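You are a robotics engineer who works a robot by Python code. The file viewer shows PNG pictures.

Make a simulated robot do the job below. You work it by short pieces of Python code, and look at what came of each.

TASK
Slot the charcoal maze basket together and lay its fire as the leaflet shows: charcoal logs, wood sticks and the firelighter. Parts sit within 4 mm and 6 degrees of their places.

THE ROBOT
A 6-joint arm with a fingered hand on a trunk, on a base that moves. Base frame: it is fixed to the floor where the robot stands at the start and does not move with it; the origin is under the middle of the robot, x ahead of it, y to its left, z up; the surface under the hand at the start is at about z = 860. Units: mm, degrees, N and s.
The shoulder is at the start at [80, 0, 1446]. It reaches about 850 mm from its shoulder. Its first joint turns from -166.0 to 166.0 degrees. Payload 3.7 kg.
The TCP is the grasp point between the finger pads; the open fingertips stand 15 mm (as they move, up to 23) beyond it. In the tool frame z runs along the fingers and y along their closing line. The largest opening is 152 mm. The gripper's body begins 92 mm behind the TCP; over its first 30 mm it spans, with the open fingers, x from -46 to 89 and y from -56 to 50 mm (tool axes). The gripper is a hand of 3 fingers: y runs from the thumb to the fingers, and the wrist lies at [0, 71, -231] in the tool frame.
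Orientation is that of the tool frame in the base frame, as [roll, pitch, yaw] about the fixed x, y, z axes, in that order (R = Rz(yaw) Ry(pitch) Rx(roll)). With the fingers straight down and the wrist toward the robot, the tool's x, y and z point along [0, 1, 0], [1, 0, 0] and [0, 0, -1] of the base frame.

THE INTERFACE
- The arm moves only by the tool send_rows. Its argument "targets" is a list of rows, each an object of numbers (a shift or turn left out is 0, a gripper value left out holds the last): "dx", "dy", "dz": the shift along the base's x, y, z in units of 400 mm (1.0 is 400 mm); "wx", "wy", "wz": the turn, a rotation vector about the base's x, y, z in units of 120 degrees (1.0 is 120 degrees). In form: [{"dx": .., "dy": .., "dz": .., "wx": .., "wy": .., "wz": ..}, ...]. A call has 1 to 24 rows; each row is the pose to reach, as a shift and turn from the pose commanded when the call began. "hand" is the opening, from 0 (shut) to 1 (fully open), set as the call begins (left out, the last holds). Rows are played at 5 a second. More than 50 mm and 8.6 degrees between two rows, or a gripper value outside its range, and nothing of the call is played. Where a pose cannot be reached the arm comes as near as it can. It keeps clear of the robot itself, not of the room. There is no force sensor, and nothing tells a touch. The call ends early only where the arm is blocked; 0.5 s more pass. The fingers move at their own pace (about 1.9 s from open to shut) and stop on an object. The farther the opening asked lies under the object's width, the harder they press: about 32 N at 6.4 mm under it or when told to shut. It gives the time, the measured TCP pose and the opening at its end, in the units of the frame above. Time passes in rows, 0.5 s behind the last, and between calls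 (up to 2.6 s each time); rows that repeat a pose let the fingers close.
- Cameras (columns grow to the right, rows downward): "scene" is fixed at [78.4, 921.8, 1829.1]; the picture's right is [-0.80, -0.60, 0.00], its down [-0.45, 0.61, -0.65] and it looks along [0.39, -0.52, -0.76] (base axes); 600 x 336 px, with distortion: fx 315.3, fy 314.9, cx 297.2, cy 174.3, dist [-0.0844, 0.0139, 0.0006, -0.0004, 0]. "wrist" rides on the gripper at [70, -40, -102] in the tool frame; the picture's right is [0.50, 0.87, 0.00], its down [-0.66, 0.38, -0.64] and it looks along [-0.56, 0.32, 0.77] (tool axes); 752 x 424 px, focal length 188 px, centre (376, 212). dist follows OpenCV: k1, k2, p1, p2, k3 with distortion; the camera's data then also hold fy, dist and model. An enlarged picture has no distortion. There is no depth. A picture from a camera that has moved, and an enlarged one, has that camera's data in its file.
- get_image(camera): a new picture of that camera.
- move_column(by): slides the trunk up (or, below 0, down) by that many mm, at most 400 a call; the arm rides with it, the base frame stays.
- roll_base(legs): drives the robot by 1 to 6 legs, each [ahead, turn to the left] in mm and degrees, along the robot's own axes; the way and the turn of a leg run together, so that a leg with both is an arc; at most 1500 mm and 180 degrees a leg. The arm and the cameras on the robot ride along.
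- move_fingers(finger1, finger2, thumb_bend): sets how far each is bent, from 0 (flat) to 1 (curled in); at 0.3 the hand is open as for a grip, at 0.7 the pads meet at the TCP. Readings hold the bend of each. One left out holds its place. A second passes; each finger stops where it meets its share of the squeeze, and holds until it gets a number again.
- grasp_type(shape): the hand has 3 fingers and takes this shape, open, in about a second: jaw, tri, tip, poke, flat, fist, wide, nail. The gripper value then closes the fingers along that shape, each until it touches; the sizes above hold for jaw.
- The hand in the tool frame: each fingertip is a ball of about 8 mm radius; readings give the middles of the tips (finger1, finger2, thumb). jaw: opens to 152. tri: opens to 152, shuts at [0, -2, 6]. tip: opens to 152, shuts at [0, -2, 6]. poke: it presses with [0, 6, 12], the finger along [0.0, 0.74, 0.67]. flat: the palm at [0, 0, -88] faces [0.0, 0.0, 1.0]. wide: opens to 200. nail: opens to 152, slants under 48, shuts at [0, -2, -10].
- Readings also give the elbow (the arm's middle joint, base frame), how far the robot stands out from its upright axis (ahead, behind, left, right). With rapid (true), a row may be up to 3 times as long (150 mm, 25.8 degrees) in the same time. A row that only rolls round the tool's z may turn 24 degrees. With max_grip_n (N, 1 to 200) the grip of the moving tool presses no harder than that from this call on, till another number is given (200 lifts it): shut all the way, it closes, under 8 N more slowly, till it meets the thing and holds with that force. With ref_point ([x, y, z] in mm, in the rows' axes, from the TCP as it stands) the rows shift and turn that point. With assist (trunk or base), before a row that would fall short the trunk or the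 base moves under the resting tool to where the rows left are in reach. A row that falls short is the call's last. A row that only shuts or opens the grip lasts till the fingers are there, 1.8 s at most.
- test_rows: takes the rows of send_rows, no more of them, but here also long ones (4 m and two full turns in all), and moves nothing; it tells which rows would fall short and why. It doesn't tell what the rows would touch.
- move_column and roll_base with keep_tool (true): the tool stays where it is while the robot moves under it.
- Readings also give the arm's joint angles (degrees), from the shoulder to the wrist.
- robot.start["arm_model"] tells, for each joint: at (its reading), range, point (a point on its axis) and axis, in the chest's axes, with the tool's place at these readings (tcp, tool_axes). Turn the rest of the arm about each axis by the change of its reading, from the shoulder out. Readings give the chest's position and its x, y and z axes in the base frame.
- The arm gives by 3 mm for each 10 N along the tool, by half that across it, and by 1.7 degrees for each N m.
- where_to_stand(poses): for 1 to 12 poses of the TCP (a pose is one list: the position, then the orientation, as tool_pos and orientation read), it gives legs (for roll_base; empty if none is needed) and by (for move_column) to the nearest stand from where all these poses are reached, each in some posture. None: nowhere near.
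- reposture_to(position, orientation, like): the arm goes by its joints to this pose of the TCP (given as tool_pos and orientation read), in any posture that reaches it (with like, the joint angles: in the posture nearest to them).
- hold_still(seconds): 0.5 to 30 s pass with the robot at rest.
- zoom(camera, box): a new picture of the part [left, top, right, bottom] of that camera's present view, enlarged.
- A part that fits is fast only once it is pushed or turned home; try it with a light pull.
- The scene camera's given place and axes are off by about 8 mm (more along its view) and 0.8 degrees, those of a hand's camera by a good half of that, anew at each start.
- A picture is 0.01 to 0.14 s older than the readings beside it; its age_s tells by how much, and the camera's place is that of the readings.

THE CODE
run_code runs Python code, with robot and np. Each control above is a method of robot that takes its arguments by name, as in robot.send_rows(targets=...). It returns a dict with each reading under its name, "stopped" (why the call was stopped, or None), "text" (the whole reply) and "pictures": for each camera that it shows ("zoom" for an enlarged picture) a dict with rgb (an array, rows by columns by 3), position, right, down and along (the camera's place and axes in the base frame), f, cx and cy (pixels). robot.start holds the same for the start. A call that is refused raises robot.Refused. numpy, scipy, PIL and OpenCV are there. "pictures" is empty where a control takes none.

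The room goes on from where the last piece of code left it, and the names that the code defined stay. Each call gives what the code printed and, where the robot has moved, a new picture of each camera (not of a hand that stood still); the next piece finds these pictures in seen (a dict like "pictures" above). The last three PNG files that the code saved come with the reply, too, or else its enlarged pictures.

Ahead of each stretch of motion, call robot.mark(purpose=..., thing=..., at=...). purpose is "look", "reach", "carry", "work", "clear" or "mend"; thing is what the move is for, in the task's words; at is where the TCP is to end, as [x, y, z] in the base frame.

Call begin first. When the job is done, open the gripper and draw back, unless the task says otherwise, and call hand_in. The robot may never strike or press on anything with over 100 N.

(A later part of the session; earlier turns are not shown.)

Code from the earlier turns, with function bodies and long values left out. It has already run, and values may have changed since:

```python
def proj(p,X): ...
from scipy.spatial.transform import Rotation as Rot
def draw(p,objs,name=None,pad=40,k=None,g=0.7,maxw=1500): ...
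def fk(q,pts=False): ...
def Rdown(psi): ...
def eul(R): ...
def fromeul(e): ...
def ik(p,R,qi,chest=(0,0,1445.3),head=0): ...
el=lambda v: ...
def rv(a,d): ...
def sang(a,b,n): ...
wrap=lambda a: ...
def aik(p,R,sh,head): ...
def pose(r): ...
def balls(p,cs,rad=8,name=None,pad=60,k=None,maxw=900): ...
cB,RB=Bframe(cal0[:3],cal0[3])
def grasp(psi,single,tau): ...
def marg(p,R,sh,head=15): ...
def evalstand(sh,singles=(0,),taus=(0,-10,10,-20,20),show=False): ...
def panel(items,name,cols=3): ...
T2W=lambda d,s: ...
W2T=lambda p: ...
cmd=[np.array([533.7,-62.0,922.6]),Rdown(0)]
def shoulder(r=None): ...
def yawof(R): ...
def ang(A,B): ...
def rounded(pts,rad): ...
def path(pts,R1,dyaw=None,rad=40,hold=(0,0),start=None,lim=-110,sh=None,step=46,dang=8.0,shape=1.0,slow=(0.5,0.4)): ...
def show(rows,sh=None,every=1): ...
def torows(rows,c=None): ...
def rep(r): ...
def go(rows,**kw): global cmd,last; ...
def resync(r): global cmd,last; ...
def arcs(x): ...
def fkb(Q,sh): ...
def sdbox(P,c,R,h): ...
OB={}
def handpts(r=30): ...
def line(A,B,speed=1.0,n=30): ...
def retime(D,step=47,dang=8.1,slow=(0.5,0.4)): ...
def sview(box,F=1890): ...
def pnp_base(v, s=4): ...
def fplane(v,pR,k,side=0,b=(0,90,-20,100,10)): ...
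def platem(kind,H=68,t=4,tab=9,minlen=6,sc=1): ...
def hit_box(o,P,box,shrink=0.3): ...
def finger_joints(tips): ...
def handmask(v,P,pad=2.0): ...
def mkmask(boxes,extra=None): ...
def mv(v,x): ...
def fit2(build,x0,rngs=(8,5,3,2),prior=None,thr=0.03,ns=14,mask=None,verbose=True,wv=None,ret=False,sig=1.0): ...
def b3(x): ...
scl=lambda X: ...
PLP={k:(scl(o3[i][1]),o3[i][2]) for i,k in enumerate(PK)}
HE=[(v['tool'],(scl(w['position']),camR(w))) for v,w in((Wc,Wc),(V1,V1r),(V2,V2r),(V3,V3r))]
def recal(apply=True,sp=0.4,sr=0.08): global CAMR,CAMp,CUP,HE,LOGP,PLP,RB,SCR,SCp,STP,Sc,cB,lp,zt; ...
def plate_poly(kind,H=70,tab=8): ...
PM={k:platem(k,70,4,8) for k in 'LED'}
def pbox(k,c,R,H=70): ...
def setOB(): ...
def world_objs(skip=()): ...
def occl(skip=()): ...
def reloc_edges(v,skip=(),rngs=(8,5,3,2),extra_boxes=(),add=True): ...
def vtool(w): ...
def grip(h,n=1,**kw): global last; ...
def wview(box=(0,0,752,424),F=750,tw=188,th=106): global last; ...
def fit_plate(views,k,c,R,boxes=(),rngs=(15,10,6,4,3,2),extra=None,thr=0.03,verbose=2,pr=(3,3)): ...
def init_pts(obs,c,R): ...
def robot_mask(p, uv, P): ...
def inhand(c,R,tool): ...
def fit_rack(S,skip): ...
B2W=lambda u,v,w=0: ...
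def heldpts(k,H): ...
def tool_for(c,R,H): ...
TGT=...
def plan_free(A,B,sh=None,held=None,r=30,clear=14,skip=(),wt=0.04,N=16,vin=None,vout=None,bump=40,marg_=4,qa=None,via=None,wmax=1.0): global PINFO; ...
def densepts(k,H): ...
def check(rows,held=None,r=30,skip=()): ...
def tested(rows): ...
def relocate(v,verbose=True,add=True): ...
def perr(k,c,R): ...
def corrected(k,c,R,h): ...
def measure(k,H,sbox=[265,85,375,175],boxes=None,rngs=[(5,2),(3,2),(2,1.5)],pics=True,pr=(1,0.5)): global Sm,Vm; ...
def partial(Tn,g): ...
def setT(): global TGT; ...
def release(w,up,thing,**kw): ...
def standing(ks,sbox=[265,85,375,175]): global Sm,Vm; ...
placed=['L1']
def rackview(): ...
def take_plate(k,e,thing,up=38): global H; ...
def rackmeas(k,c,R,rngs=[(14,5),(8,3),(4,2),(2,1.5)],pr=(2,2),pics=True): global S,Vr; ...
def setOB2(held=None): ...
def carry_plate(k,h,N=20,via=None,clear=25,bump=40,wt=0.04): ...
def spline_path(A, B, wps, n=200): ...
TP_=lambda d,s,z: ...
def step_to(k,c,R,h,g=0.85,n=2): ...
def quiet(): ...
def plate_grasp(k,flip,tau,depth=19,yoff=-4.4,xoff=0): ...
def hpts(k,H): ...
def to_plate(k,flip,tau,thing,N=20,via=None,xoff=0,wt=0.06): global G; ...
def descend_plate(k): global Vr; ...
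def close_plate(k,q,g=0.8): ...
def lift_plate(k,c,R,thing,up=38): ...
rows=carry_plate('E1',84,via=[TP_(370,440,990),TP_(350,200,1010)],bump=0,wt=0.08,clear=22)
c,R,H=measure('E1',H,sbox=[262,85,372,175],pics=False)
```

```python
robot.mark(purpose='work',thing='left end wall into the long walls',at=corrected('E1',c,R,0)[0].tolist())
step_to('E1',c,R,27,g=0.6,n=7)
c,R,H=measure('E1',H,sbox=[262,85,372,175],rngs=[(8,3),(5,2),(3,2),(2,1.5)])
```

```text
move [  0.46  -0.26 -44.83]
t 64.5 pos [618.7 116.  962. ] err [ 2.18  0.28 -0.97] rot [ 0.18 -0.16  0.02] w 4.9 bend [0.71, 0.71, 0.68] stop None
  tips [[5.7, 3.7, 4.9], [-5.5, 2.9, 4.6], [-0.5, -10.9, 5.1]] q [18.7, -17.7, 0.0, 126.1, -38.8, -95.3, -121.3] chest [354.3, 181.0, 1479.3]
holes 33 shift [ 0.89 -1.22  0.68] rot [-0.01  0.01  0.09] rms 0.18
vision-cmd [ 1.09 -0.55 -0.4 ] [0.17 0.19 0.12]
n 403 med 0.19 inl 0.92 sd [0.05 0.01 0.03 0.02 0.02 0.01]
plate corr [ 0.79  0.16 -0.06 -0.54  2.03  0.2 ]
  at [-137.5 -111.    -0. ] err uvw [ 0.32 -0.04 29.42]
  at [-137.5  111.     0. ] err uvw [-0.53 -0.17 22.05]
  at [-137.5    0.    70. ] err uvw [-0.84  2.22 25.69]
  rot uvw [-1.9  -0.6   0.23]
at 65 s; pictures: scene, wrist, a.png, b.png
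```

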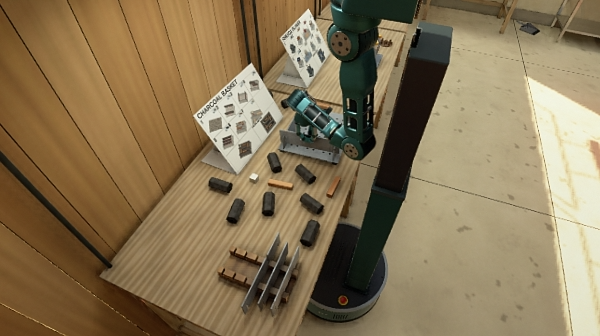

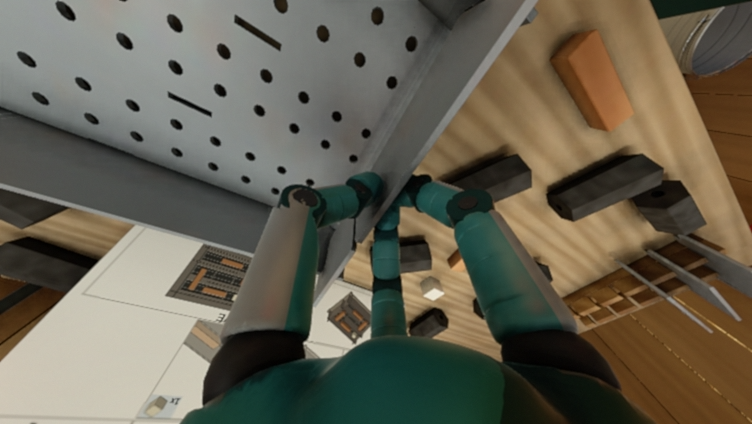

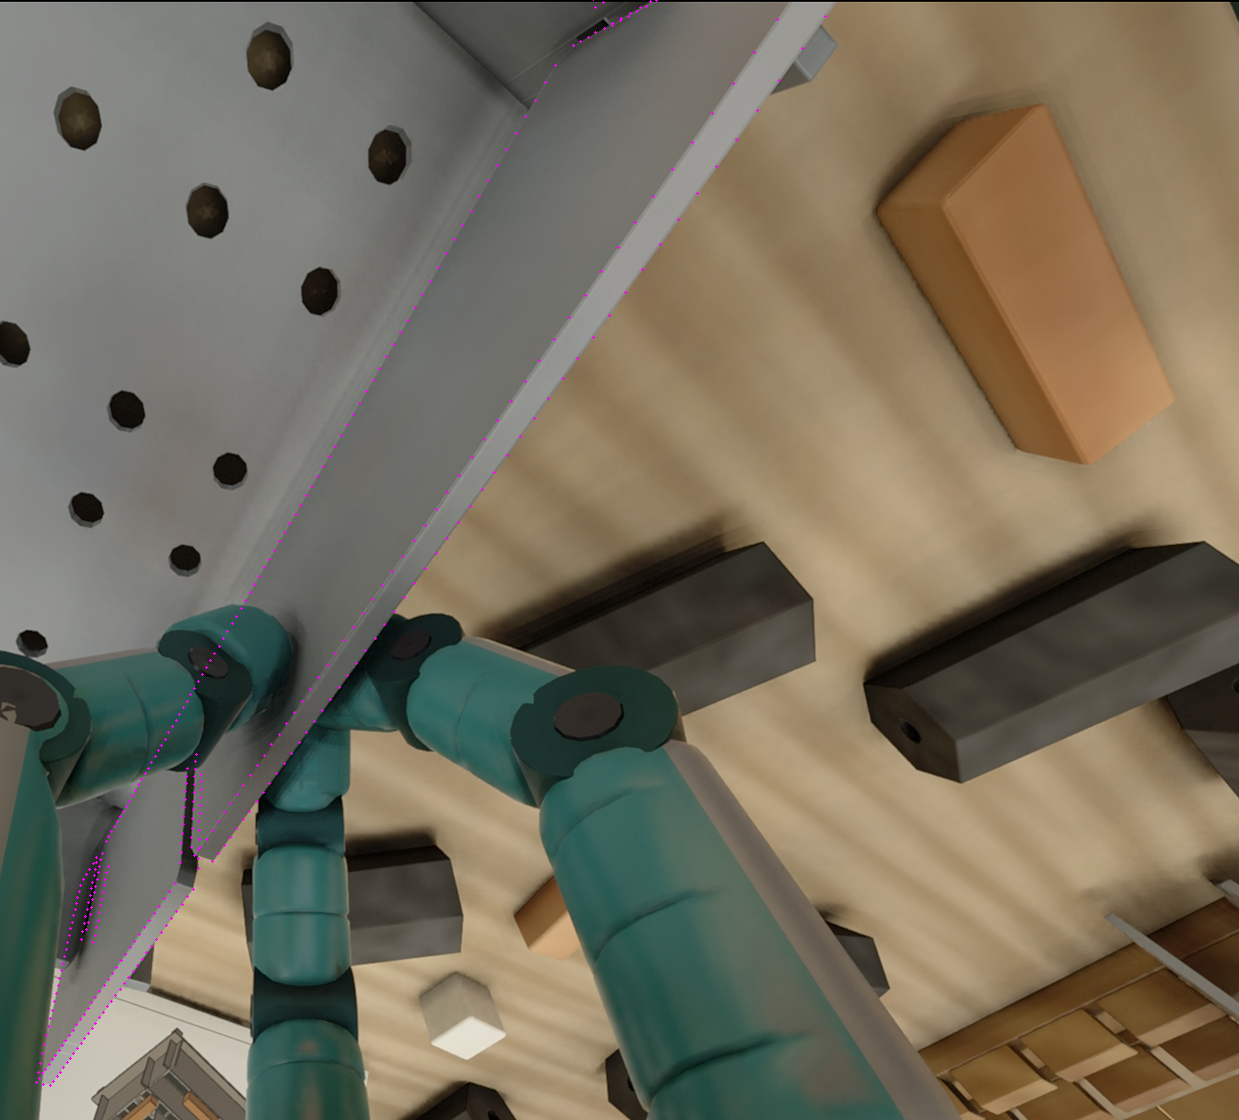

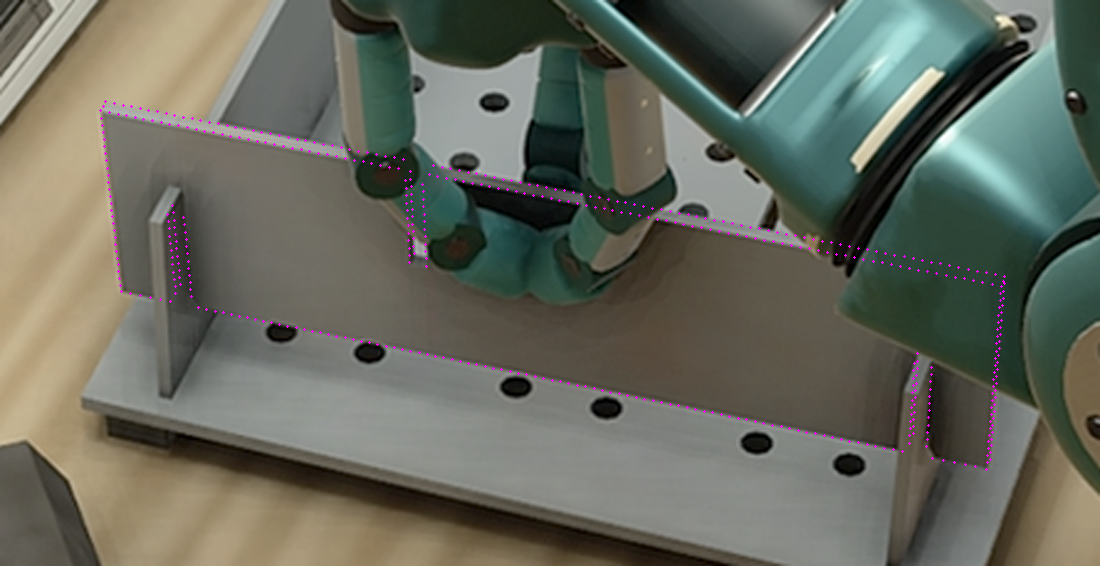

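```python
step_to('E1',c,R,11,g=0.9,n=4)
c,R,H=measure('E1',H,sbox=[262,85,372,175],rngs=[(12,5),(8,3),(5,2),(3,2),(2,1.5)],pics=False,pr=(1.5,1.5)); HE.pop(); quiet()
```

```text
move [  0.63  -1.58 -14.66]
t 65.6 pos [616.3 115.1 947.6] err [ 1.1   0.44 -0.71] rot [-0.   -0.11  0.09] w 4.9 bend [0.71, 0.71, 0.68] stop None
  tips [[5.7, 3.7, 4.9], [-5.5, 2.9, 4.6], [-0.5, -10.9, 5.1]] q [20.3, -19.2, 0.0, 124.1, -37.4, -90.8, -119.1] chest [353.5, 182.2, 1477.0]
holes 29 shift [ 0.26 -0.49 -0.42] rot [0.07 0.05 0.  ] rms 0.23
vision-cmd [ 1.07 -0.24 -0.37] [-0.03  0.12  0.03]
n 412 med 0.13 inl 0.92 sd [0.04 0.01 0.03 0.02 0.02 0.01]
plate corr [-0.19 -0.03 -0.26  0.25 -0.8   0.25]
  at [-137.5 -111.    -0. ] err uvw [-0.06  0.85  9.59]
  at [-137.5  111.     0. ] err uvw [-0.72  0.83 11.98]
  at [-137.5    0.    70. ] err uvw [-0.41  0.09 10.78]
  rot uvw [ 0.62 -0.02  0.17]
at 66 s; pictures: scene, wrist, z.png
```

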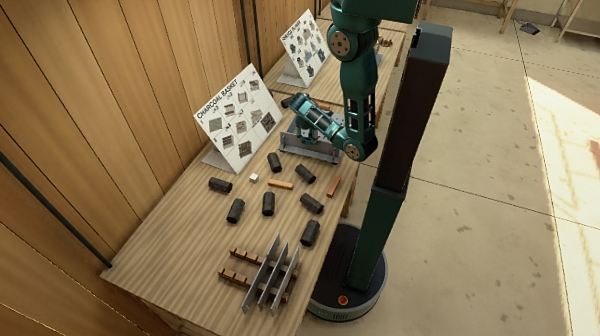

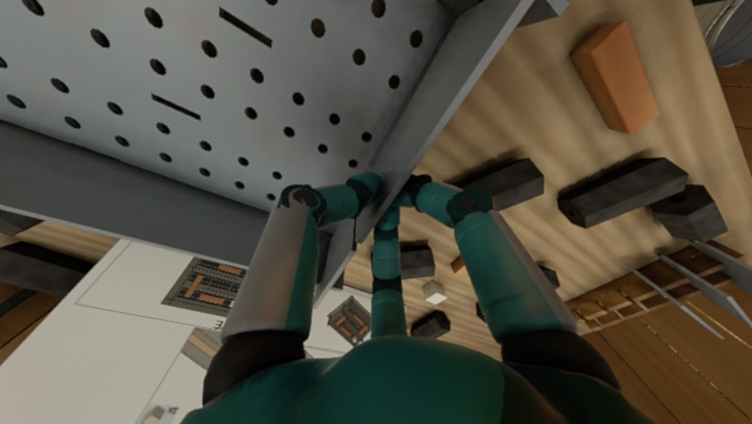

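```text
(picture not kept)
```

```python
step_to('E1',c,R,-2.2,g=0.7,n=4)
c,R,H=measure('E1',H,sbox=[262,85,372,175],rngs=[(12,5),(8,3),(5,2),(3,2),(2,1.5)],pics=False,pr=(1.5,1.5)); HE.pop()
assert abs((c-TGT['E1'][0])[2])<0.9
PLP['E1']=TGT['E1']; placed.append('E1')
r=release(24,42,'left end wall')
standing(['E1','L2','L1'],sbox=[262,85,385,180])
```

```text
move [  0.28  -0.15 -12.97]
t 66.7 pos [616.9 112.9 936.6] err [ 1.76 -1.45  1.26] rot [-0.19 -0.2   0.23] w 5.0 bend [0.71, 0.71, 0.68] stop None
  tips [[5.7, 3.7, 4.9], [-5.5, 2.9, 4.6], [-0.5, -10.9, 5.1]] q [20.2, -19.2, 0.0, 121.5, -37.7, -89.1, -117.8] chest [352.9, 180.6, 1479.2]
holes 27 shift [-0.22 -0.76  0.5 ] rot [ 0.09  0.07 -0.02] rms 0.25
vision-cmd [ 1.   -0.96  1.62] [-0.22  0.04  0.17]
n 432 med 0.23 inl 0.95 sd [0.04 0.01 0.03 0.02 0.02 0.01]
plate corr [-0.04 -0.04  0.17  0.17  0.21 -0.02]
  at [-137.5 -111.    -0. ] err uvw [ 0.92 -0.3   0.02]
  at [-137.5  111.     0. ] err uvw [ 0.24 -0.3  -0.03]
  at [-137.5    0.    70. ] err uvw [ 0.53 -0.28 -0.  ]
  rot uvw [-0.01 -0.04  0.18]
t 68.8 pos [614.5 114.2 977.9] err [-0.64 -0.15  0.56] rot [0.16 0.01 0.1 ] w 24.9 bend [0.64, 0.64, 0.64] stop None
  tips [[18.0, 9.9, 6.2], [-18.2, 9.3, 5.7], [0.7, -20.9, 6.4]] q [20.3, -18.0, 0.0, 130.0, -37.7, -96.9, -123.7] chest [353.4, 180.4, 1479.0]
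holes 33 shift [-0.39 -0.89  0.33] rot [ 0.02 -0.   -0.03] rms 0.23
vision-cmd [-0.13  0.04  1.23]
n 463 med 0.2 inl 0.86 sd 
plate corr [-0.38 -0.47 -0.11  0.04  0.01  0.17]
  at [-137.5 -111.    -0. ] err uvw [ 0.74 -0.38 -0.1 ]
  at [-137.5  111.     0. ] err uvw [ 0.1  -0.38 -0.12]
  at [-137.5    0.    70. ] err uvw [ 0.47 -0.38 -0.11]
  rot uvw [-0.01  0.04  0.17]
n 109 med 0.17 inl 0.78 sd 
plate corr [-0.05  0.03  0.23  0.07  0.07 -0.13]
  at [  80. -111.  -10.] err uvw [ 0.45 -0.42  0.33]
  at [ -80. -111.  -10.] err uvw [ 0.45 -0.05  0.13]
  at [   0. -111.   70.] err uvw [ 0.35 -0.13  0.23]
  rot uvw [-0.07 -0.07 -0.13]
n 308 med 0.16 inl 0.98 sd 
plate corr [ 0.07  0.07  0.16 -0.1   0.11 -0.14]
  at [ 80. 111. -10.] err uvw [-0.3   0.53  0.15]
  at [-80. 111. -10.] err uvw [-0.3   0.42 -0.05]
  at [ -0. 111.  70.] err uvw [-0.4   0.39  0.05]
  rot uvw [ 0.06 -0.07  0.04]
at 69 s; pictures: scene, wrist, a.png, b.png
```

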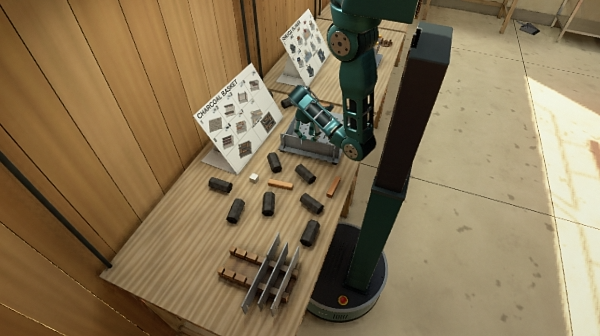

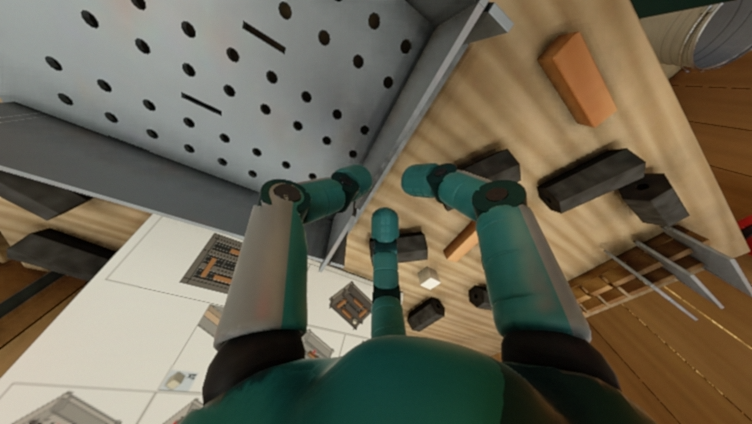

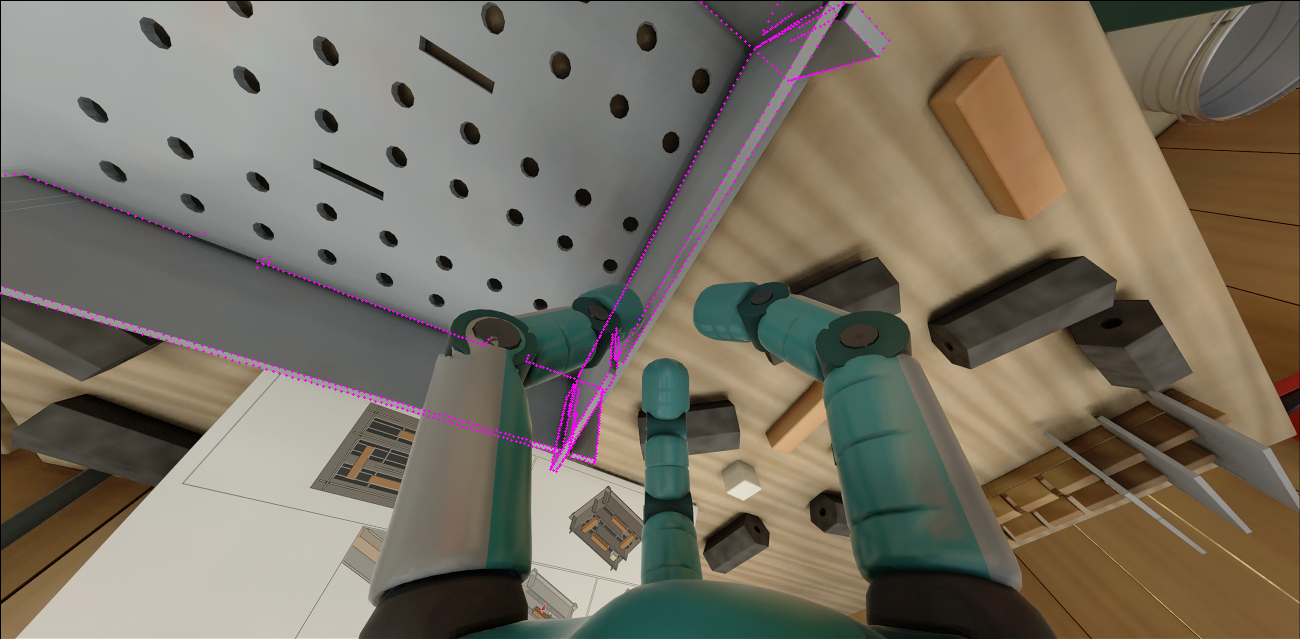

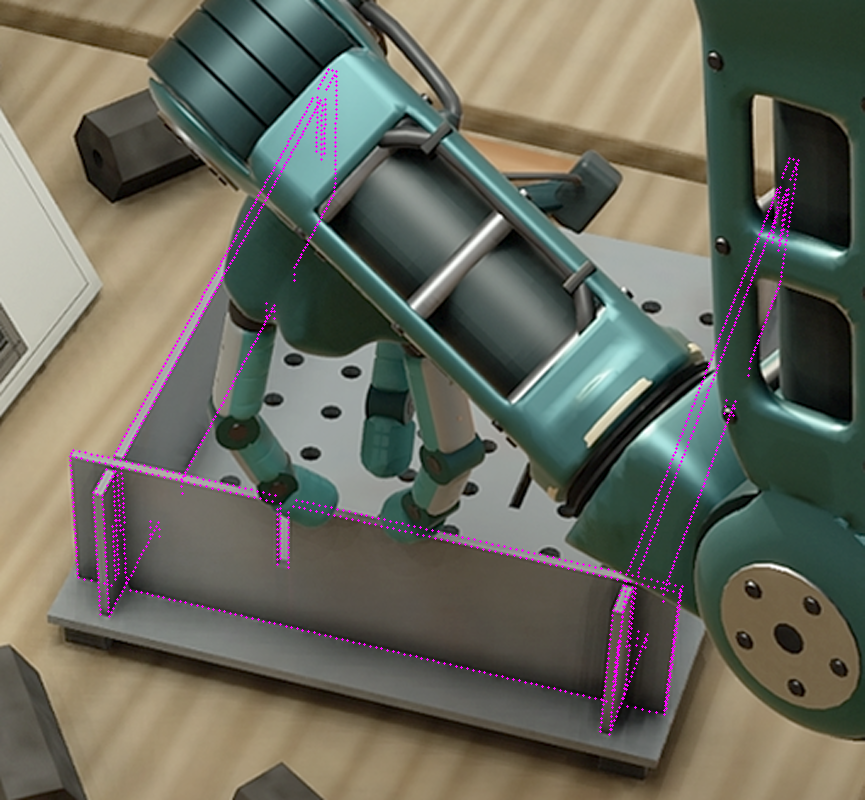

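```python
VE1=Vm
rows=to_plate('E2',True,0,'right end wall',N=14); show(rows,every=3); tested(rows)
assert len(rows)<=24 and PINFO['clear']>3 and PINFO['jm']>1
r=go(rows); q=descend_plate('E2')
```

```text
free: {'len': 606.0, 'rot': 88.5, 'tilt': 4.9, 'clear': 4.7, 'ends': 4.7, 'mid': 21.2, 'jm': 3.9}
14
clear: 6fat 10fat 44fat 55log4 52log2 42log2 41log2 42log2 45log2 31E2 24E2 22E2 17E2 9E2
0 [616. 148. 980.] T [225. -16.] yaw 111 tilt 5 (array([   9.,  -19.,  131.,  -39., -101., -119.]), 14)
3 [602. 287. 971.] T [248. 121.] yaw 135 tilt 4 (array([ -31.,  -16.,  127.,  -41., -110., -105.]), 5)
6 [562. 421. 963.] T [244. 261.] yaw 157 tilt 2 (array([ -59.,   -5.,  116.,  -41., -111.,  -99.]), 4)
9 [495. 542. 979.] T [210. 396.] yaw 174 tilt 1 (array([ -76.,   10.,  101.,  -42., -111.,  -99.]), 4)
12 [414. 649. 983.] T [159. 519.] yaw -170 tilt 0 (array([ -86.,   26.,   77.,  -41., -101.,  -98.]), 14)
13 [408. 656. 971.] T [156. 528.] yaw -165 tilt 0 (array([-87.,  26.,  74., -40., -96., -99.]), 19)
t 72.3 pos [410.2 650.9 972.4] err [ 1.79 -4.69  1.32] rot [0.12 0.34 0.04] w 24.9 bend [0.64, 0.64, 0.64] stop None
  tips [[18.0, 9.9, 6.2], [-18.2, 9.3, 5.7], [0.7, -20.9, 6.4]] q [-86.8, 25.1, 0.0, 76.4, -39.9, -96.5, -99.8] chest [353.3, 180.5, 1479.0]
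t 73.6 pos [409.2 655.8 932.4] err [ 0.79  0.21 -0.68] rot [0.02 0.32 0.04] w 24.9 bend [0.64, 0.64, 0.64] stop None
  tips [[18.0, 9.9, 6.2], [-18.2, 9.3, 5.7], [0.7, -20.9, 6.4]] q [-86.8, 25.9, 0.0, 66.7, -39.6, -89.7, -94.2] chest [353.2, 180.8, 1479.0]
n 285 med 0.28 inl 0.92 sd 
cam corr [ 0.32 -0.25 -0.08 -0.08  0.04 -0.01]
vision-cmd [ 0.3   0.41 -0.2 ] plate point in tool [ 0.33 -4.05  5.77]
at 74 s; pictures: scene, wrist, a.png
```

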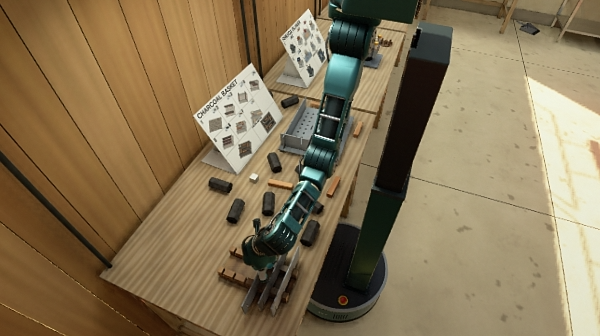

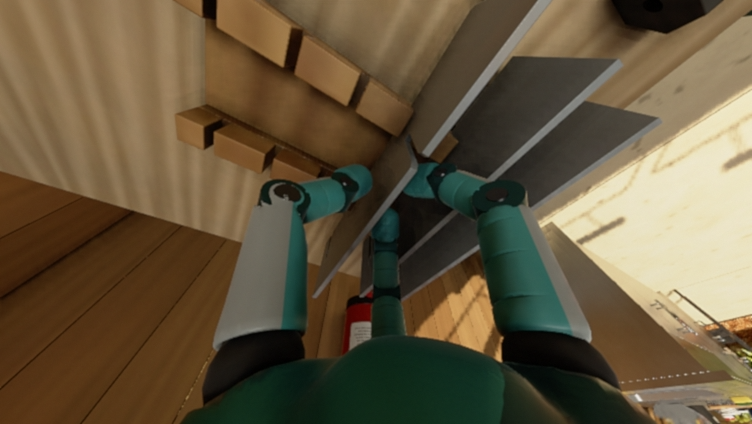

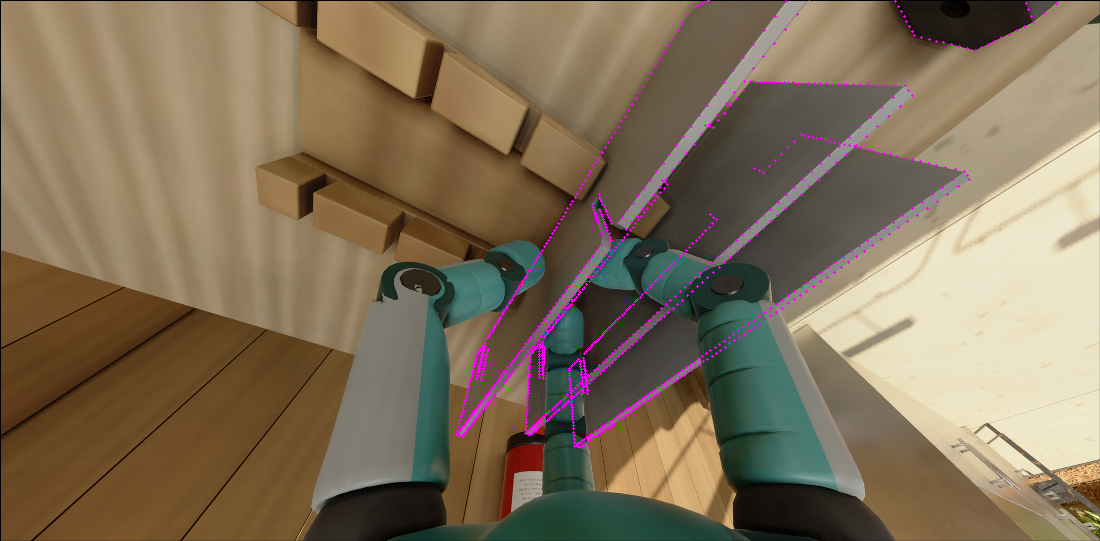

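```python
c,R,H=close_plate('E2',q,g=0.5)
off=PLP['E2'][1].T@(c-PLP['E2'][0]); assert abs(off[1])<2.2
c,R,H=lift_plate('E2',c,R,'right end wall')
rows=carry_plate('E2',86,via=[TP_(260,300,1010),TP_(270,0,1040)],bump=0,wt=0.1,clear=24); show(rows,every=3); tested(rows)
```

```text
shift [-0.17 -0.04  0.  ]
t 75.9 pos [408.7 657.2 932.9] err [ 0.46  1.65 -0.18] rot [-0.03  0.51  0.04] w 5.5 bend [0.71, 0.71, 0.67] stop None
  tips [[4.6, 3.2, 4.6], [-4.8, 2.9, 6.1], [0.6, -10.3, 5.4]] q [-86.8, 26.1, 0.0, 66.4, -39.5, -89.8, -94.1] chest [353.7, 183.3, 1478.1]
n 145 med 0.33 inl 0.95 sd 
cam corr [ 1.24  1.16 -0.58 -0.14  0.05  0.01]
vision-cmd [-0.35  1.74  0.02] [-0.22  0.47  0.01]
n 369 med 0.21 inl 0.96 sd 
plate corr [-0.38 -0.31  1.61 -0.06 -0.09 -0.26]
in hand [  1.42  -4.02 -14.63] from slot [-0.38 -0.31  1.61] [-0.06 -0.09 -0.26]
t 77.8 pos [410. 657. 970.] err [ 1.58  1.4  -1.08] rot [-0.03  0.51  0.04] w 5.5 bend [0.71, 0.71, 0.67] stop None
  tips [[4.6, 3.2, 4.6], [-4.8, 2.9, 6.1], [0.6, -10.3, 5.4]] q [-86.6, 26.0, 0.0, 74.6, -39.8, -95.8, -99.4] chest [353.7, 183.1, 1478.1]
n 125 med 0.32 inl 0.96 sd 
cam corr [ 1.13  1.72 -1.23 -0.    0.05 -0.12]
vision-cmd [ 1.62  1.86 -1.64] [-0.22  0.49 -0.  ]
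n 383 med 0.19 inl 0.95 sd 
plate corr [ 0.05  1.98  0.28 -0.12 -0.05 -0.26]
in hand [  1.46  -4.18 -14.96] from slot [ 0.03  1.98 38.28] [-0.12 -0.05 -0.26]
free: {'len': 910.2, 'rot': 87.4, 'tilt': 1.6, 'clear': 15.7, 'ends': 15.7, 'mid': 23.1, 'jm': 6.8}
22
clear: 19rack 22rack 26rack 30rack 34rack 36log2 40log2 45log1 50log1 57log4 43fat 23fat 23fat 24fat 24fat 25fat 26fat 26L1 26L1 26L1 23L1 16L2
0 [423. 641. 974.] T [166. 509.] yaw -167 tilt 0 (array([ -86.,   23.,   80.,  -41.,  -99., -101.]), 16)
3 [507. 547. 986.] T [223. 397.] yaw -180 tilt 0 (array([ -74.,    9.,  104.,  -42., -107., -106.]), 8)
6 [590. 441. 999.] T [275. 273.] yaw 167 tilt 0 (array([ -55.,   -2.,  121.,  -42., -108., -114.]), 7)
9 [ 661.  327. 1015.] T [315. 144.] yaw 152 tilt 1 (array([ -28.,   -7.,  130.,  -38., -104., -126.]), 11)
12 [ 710.  201. 1028.] T [329.  11.] yaw 139 tilt 2 (array([   3.,   -5.,  131.,  -32.,  -99., -140.]), 16)
15 [ 717.   66. 1032.] T [ 302. -122.] yaw 127 tilt 1 (array([  33.,   -1.,  127.,  -22.,  -92., -153.]), 19)
18 [ 709.  -69. 1033.] T [ 258. -250.] yaw 117 tilt 0 (array([  55.,    9.,  115.,  -15.,  -87., -161.]), 11)
21 [ 699. -148. 1022.] T [ 228. -324.] yaw 108 tilt 0 (array([  64.,   16.,  102.,  -15.,  -81., -159.]), 13)
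at 78 s; pictures: scene, wrist, a.png, b.png
```

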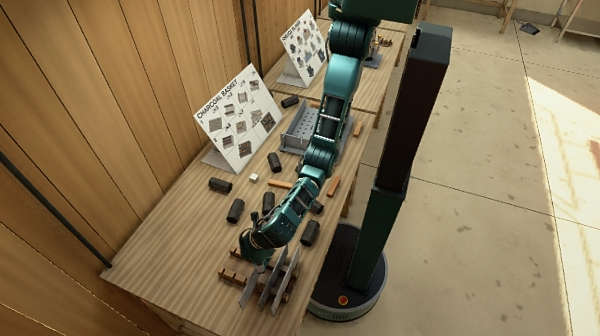

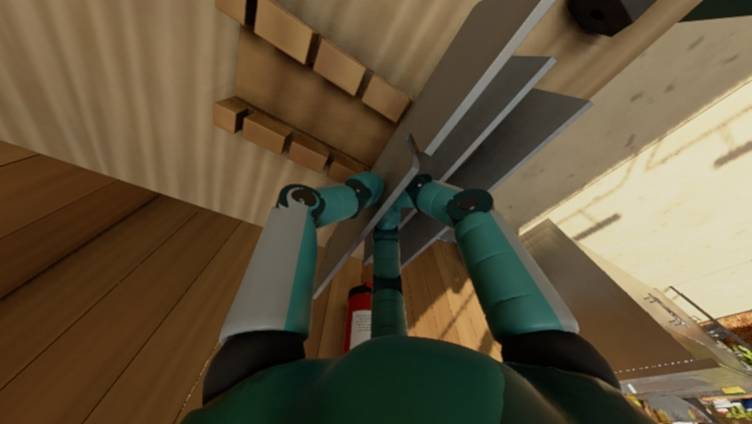

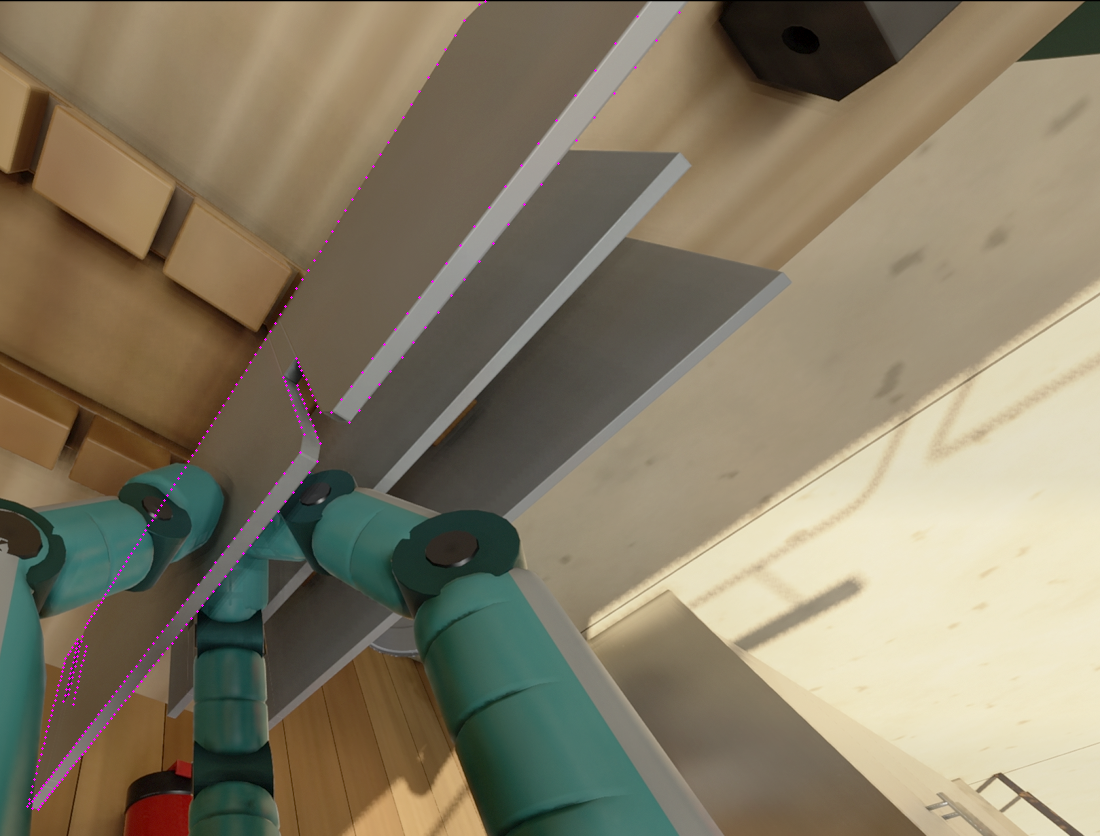

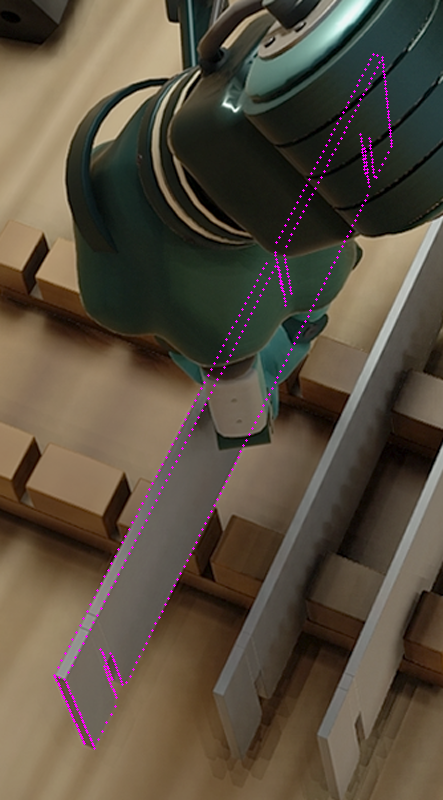

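```python
def tail(rows,dz,n=2):
    p,R=rows[-1]; return rows+[(p+[0,0,-dz*f],R) for f in ((0.65,1.0) if n==2 else (1.0,))]
rows=tail(rows,7); assert len(rows)<=24
r=go(rows)
c,R,H=measure('E2',H,sbox=[275,80,385,170],rngs=[(10,4),(5,2),(3,2),(2,1.5)])
```

```text
t 83.1 pos [ 700.4 -149.2 1013.7] err [ 1.44 -0.97 -0.95] rot [ 0.15 -0.22  0.14] w 5.4 bend [0.71, 0.71, 0.67] stop None
  tips [[4.6, 3.2, 4.6], [-4.8, 2.9, 6.1], [0.6, -10.3, 5.4]] q [63.8, 15.9, 0.0, 100.5, -14.6, -79.4, -158.9] chest [354.4, 180.5, 1478.0]
holes 26 shift [ 0.74 -0.67 -0.06] rot [ 0.19 -0.02  0.03] rms 0.07
vision-cmd [ 0.58 -1.2  -1.15] [ 0.18 -0.04  0.22]
n 257 med 0.63 inl 0.67 sd [0.04 0.05 0.1  0.06 0.05 0.02]
plate corr [-1.49 -0.7  -2.83  0.25 -0.63 -0.22]
  at [137.5 111.    0. ] err uvw [ 0.74  1.02 73.97]
  at [ 137.5 -111.    -0. ] err uvw [ 0.72  1.03 76.05]
  at [137.5   0.   70. ] err uvw [ 0.62  1.68 75.01]
  rot uvw [-0.54 -0.09 -0.01]
at 83 s; pictures: scene, wrist, a.png, b.png
```

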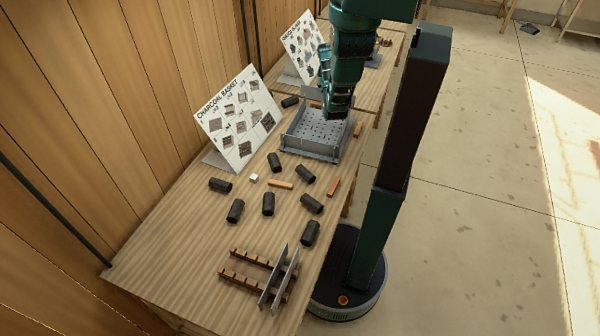

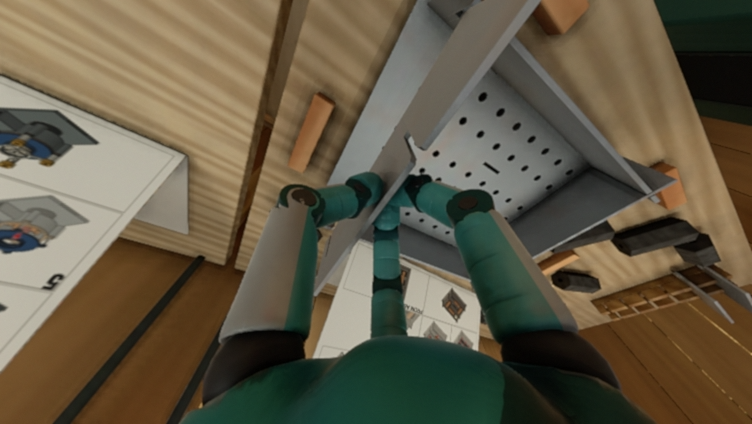

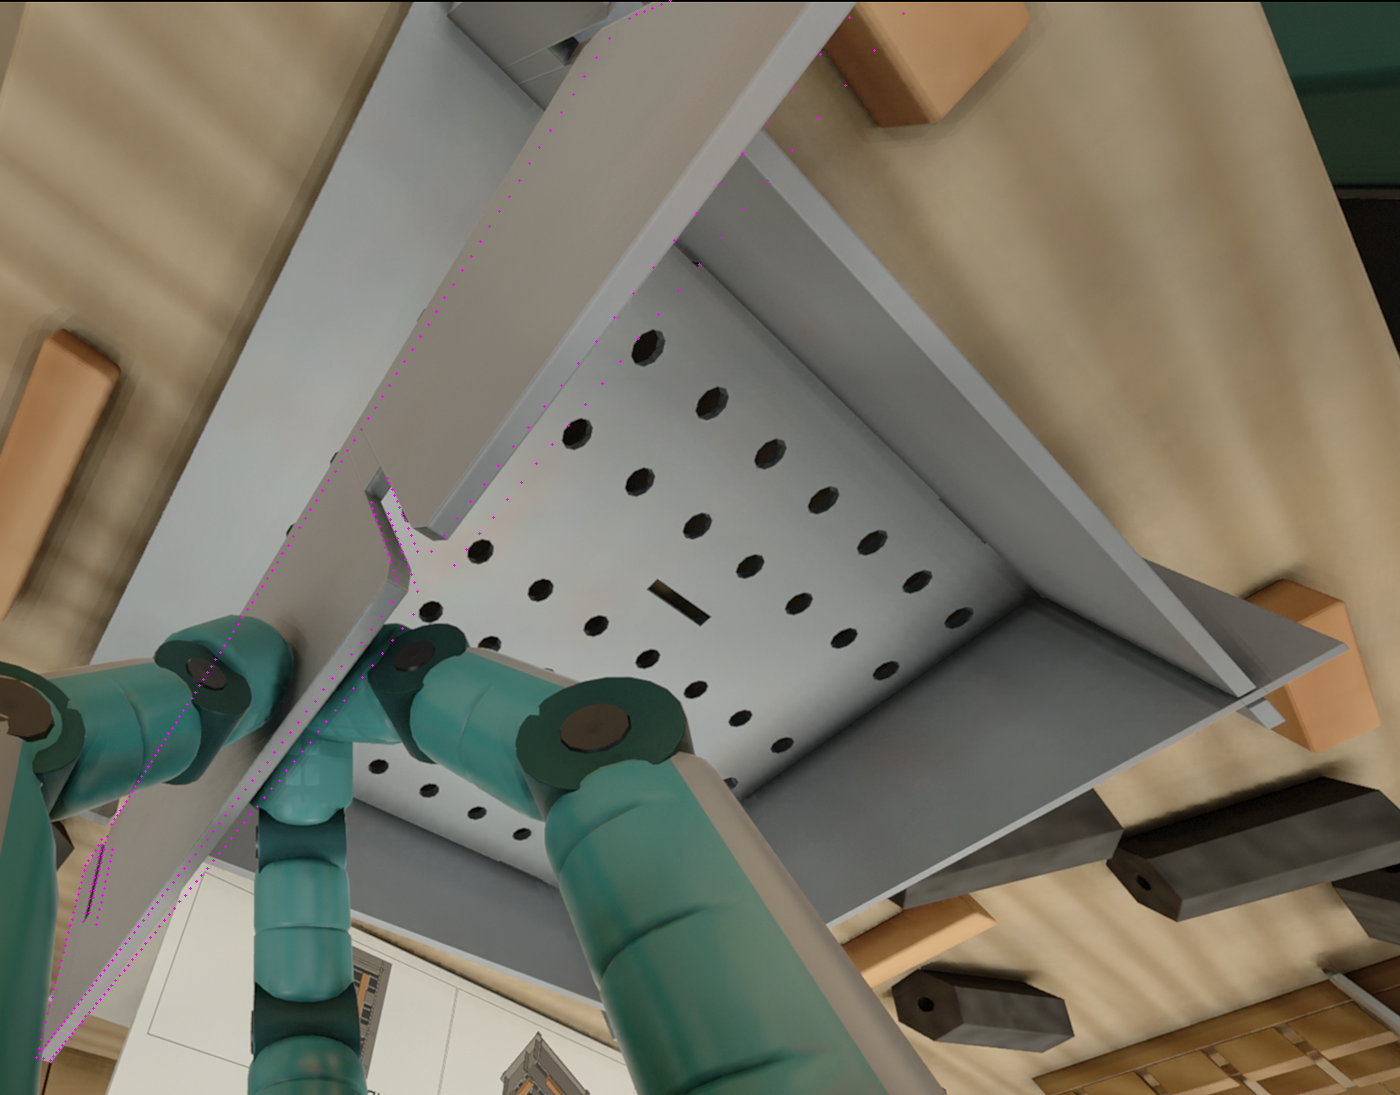

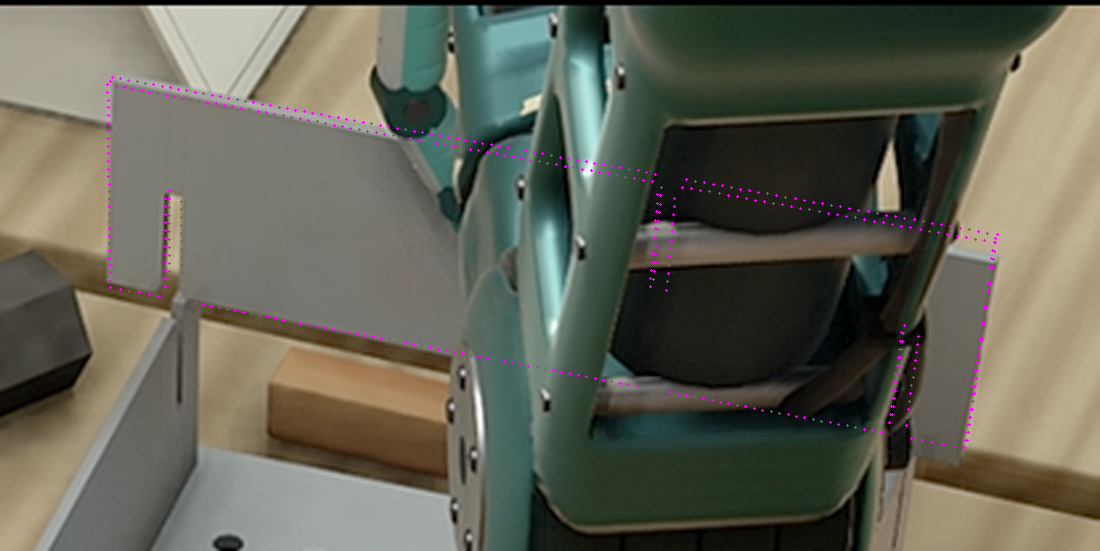

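```python
import io,contextlib
def score_plate(views,k,c,R,bx):
    with contextlib.redirect_stdout(io.StringIO()):
        x,obs=fit2(lambda x:(views,[(PM[k[0]],c,R)]),np.zeros(1),rngs=[2.5],mask=mkmask(bx,robot_mask),prior=lambda x:x,ns=24,ret=True,verbose=0)
    W=c+PM[k[0]][0]@R.T; e=np.concatenate([((proj(views[vi],W[i]+ts[:,None]*(W[j]-W[i]))-q)*nr).sum(1) for vi,oi,i,j,ts,q,nr in obs]); return (np.abs(e)<0.8).sum(),len(e)
def fit_multi(views,k,c,R,bx,pitches=(0,1.5,-1.5,3,-3,4.5,-4.5),dzs=(0,)):
    best=None
    for dz in dzs:
      for a in pitches:
        Rn=R@rv(np.array([0,1.,0]),a); g=np.array([0,0,-20.]); cn=c+R@g-Rn@g+[0,0,dz]
        with contextlib.redirect_stdout(io.StringIO()): cc,RR=fit_plate(views,k,cn,Rn,boxes=bx,rngs=[(8,3),(5,2),(3,2),(2,1.5)],extra=robot_mask,pr=(1,0.7),verbose=0)
        s=score_plate(views,k,cc,RR,bx)
        if best is None or s[0]>best[0][0]: best=(s,a,dz,cc,RR)
    print('best',best[:3]); return best[3:]
def measure(k,H,sbox=[265,85,375,175],pics=True,pitches=(0,1.5,-1.5,3,-3),add=False,dzs=(0,),fresh=True):
    global Vm,Sm
    if fresh: V=wview((0,0,752,370)); Sm=sview(sbox); Vm=relocate(V,add=add)
    pt,Rt=vtool(Vm); print('vision-cmd',pt-cmd[0],np.degrees(Rot.from_matrix(Rt@cmd[1].T).as_rotvec()))
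    bx=[pbox(j,*PLP[j]) for j in PLP if j!=k]+[OB['base']]
    c,R=fit_multi([Vm,Sm],k,pt+Rt@H[0],Rt@H[1],bx,pitches,dzs); perr(k,c,R); Hn=inhand(c,R,(pt,Rt))
    print('  moved in hand',Hn[0]-H[0],np.degrees(Rot.from_matrix(Hn[1]@H[1].T).as_rotvec()))
    if pics: draw(Vm,[(PM[k[0]],c,R)],'a.png',maxw=1200); draw(Sm,[(PM[k[0]],c,R)],'b.png',maxw=1000)
    else: quiet()
    return c,R,Hn
G_=plate_grasp('E2',True,0); Hg=(np.array([1.46,-4.18,-14.96]),inhand(*PLP['E2'],G_)[1])
c,R,H=measure('E2',Hg,fresh=False,pitches=(0,1.5,-1.5,3,-3,4.5,-4.5),dzs=(0,-3))
```

```text
vision-cmd [ 0.58 -1.2  -1.15] [ 0.18 -0.04  0.22]
best ((np.int64(305), 351), 3, -3)
  at [137.5 111.    0. ] err uvw [ 0.59  2.07 74.96]
  at [ 137.5 -111.    -0. ] err uvw [ 1.93  2.14 69.52]
  at [137.5   0.   70. ] err uvw [ 1.63  0.39 72.22]
  rot uvw [1.4  0.29 0.35]
  moved in hand [-0.19 -0.34  5.62] [ 0.27 -1.34  0.11]
at 83 s; pictures: a.png, b.png
```

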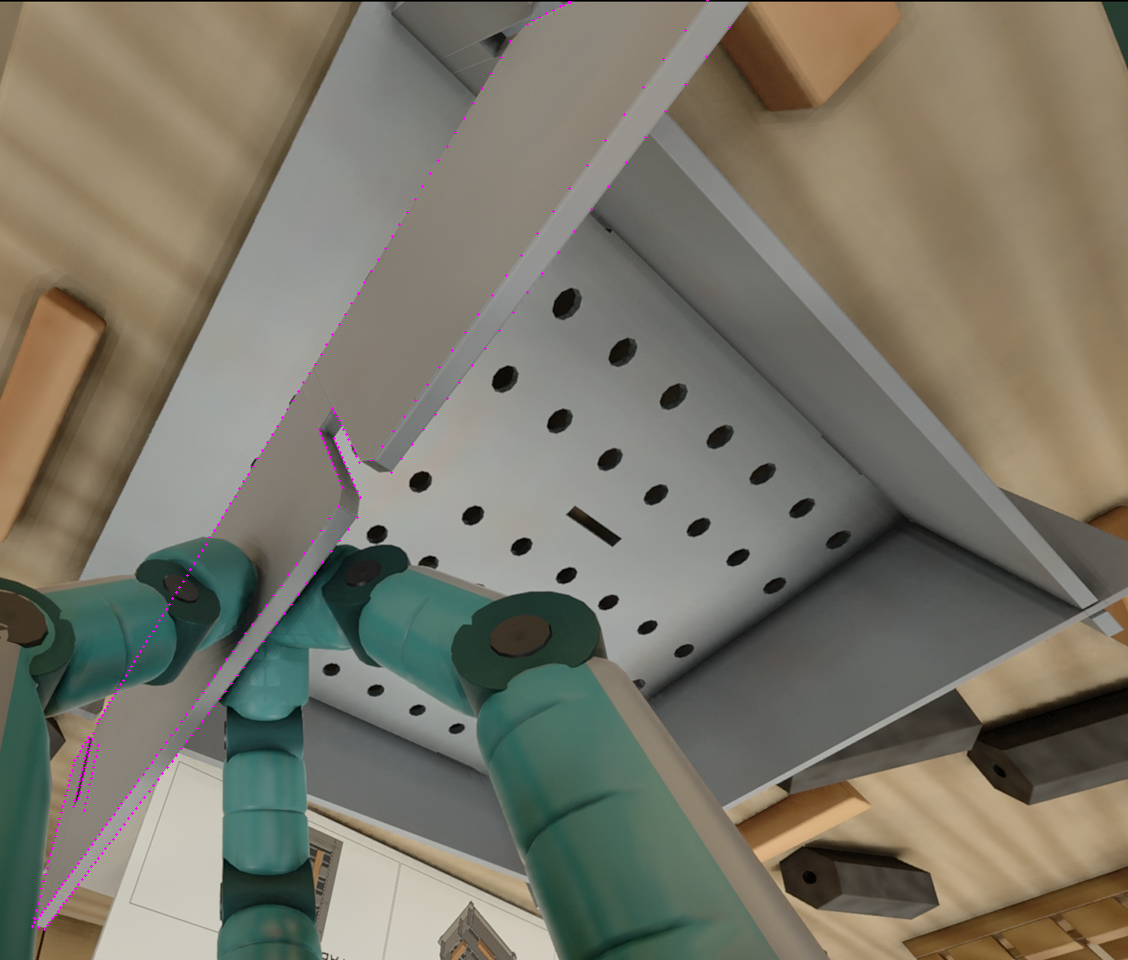

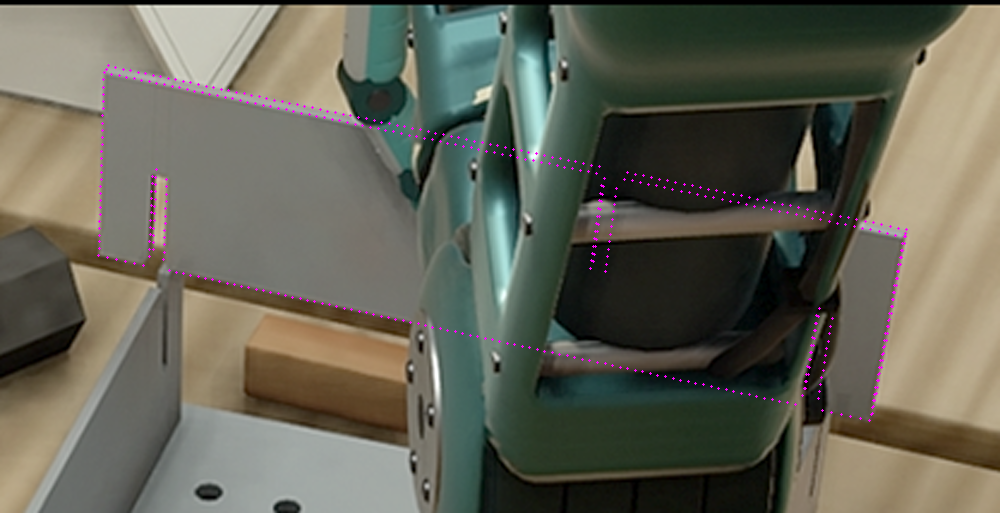

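```python
robot.mark(purpose='work',thing='right end wall into the long walls',at=corrected('E2',c,R,0)[0].tolist())
def step_to(k,c,R,h,g=0.85,n=2,first=None):
    Tn=partial(corrected(k,c,R,h),g); print('move',RB.T@(Tn[0]-cmd[0]))
    fr=np.linspace(1/n if first is None else first,1,n)
    return go([(cmd[0]+(Tn[0]-cmd[0])*[1,1,f],Tn[1]) for f in fr])
step_to('E2',c,R,45,g=0.85,n=5,first=0.0)
c,R,H=measure('E2',H,sbox=[275,80,385,170],dzs=(0,-2))
```

```text
move [ -1.36  -0.47 -27.27]
t 84.6 pos [ 698.  -146.9  987.2] err [-0.1   0.16 -0.18] rot [ 0.04 -0.04  0.14] w 5.4 bend [0.71, 0.71, 0.67] stop None
  tips [[4.6, 3.2, 4.6], [-4.8, 2.9, 6.1], [0.6, -10.3, 5.4]] q [63.0, 14.6, 0.0, 96.4, -16.7, -74.6, -156.9] chest [354.5, 180.6, 1478.0]
holes 24 shift [ 0.4  -0.89 -0.33] rot [0.16 0.06 0.07] rms 0.08
vision-cmd [ 0.37 -1.35 -0.24] [0.13 0.   0.18]
best ((np.int64(284), 333), -1.5, 0)
  at [137.5 111.    0. ] err uvw [ 0.05 -0.01 46.36]
  at [ 137.5 -111.    -0. ] err uvw [ 0.54 -0.01 45.73]
  at [137.5   0.   70. ] err uvw [ 0.38 -0.21 46.05]
  rot uvw [0.16 0.07 0.12]
  moved in hand [ 0.06 -0.09 -0.14] [-0.06 -0.01 -0.1 ]
at 85 s; pictures: scene, wrist, a.png, b.png
```

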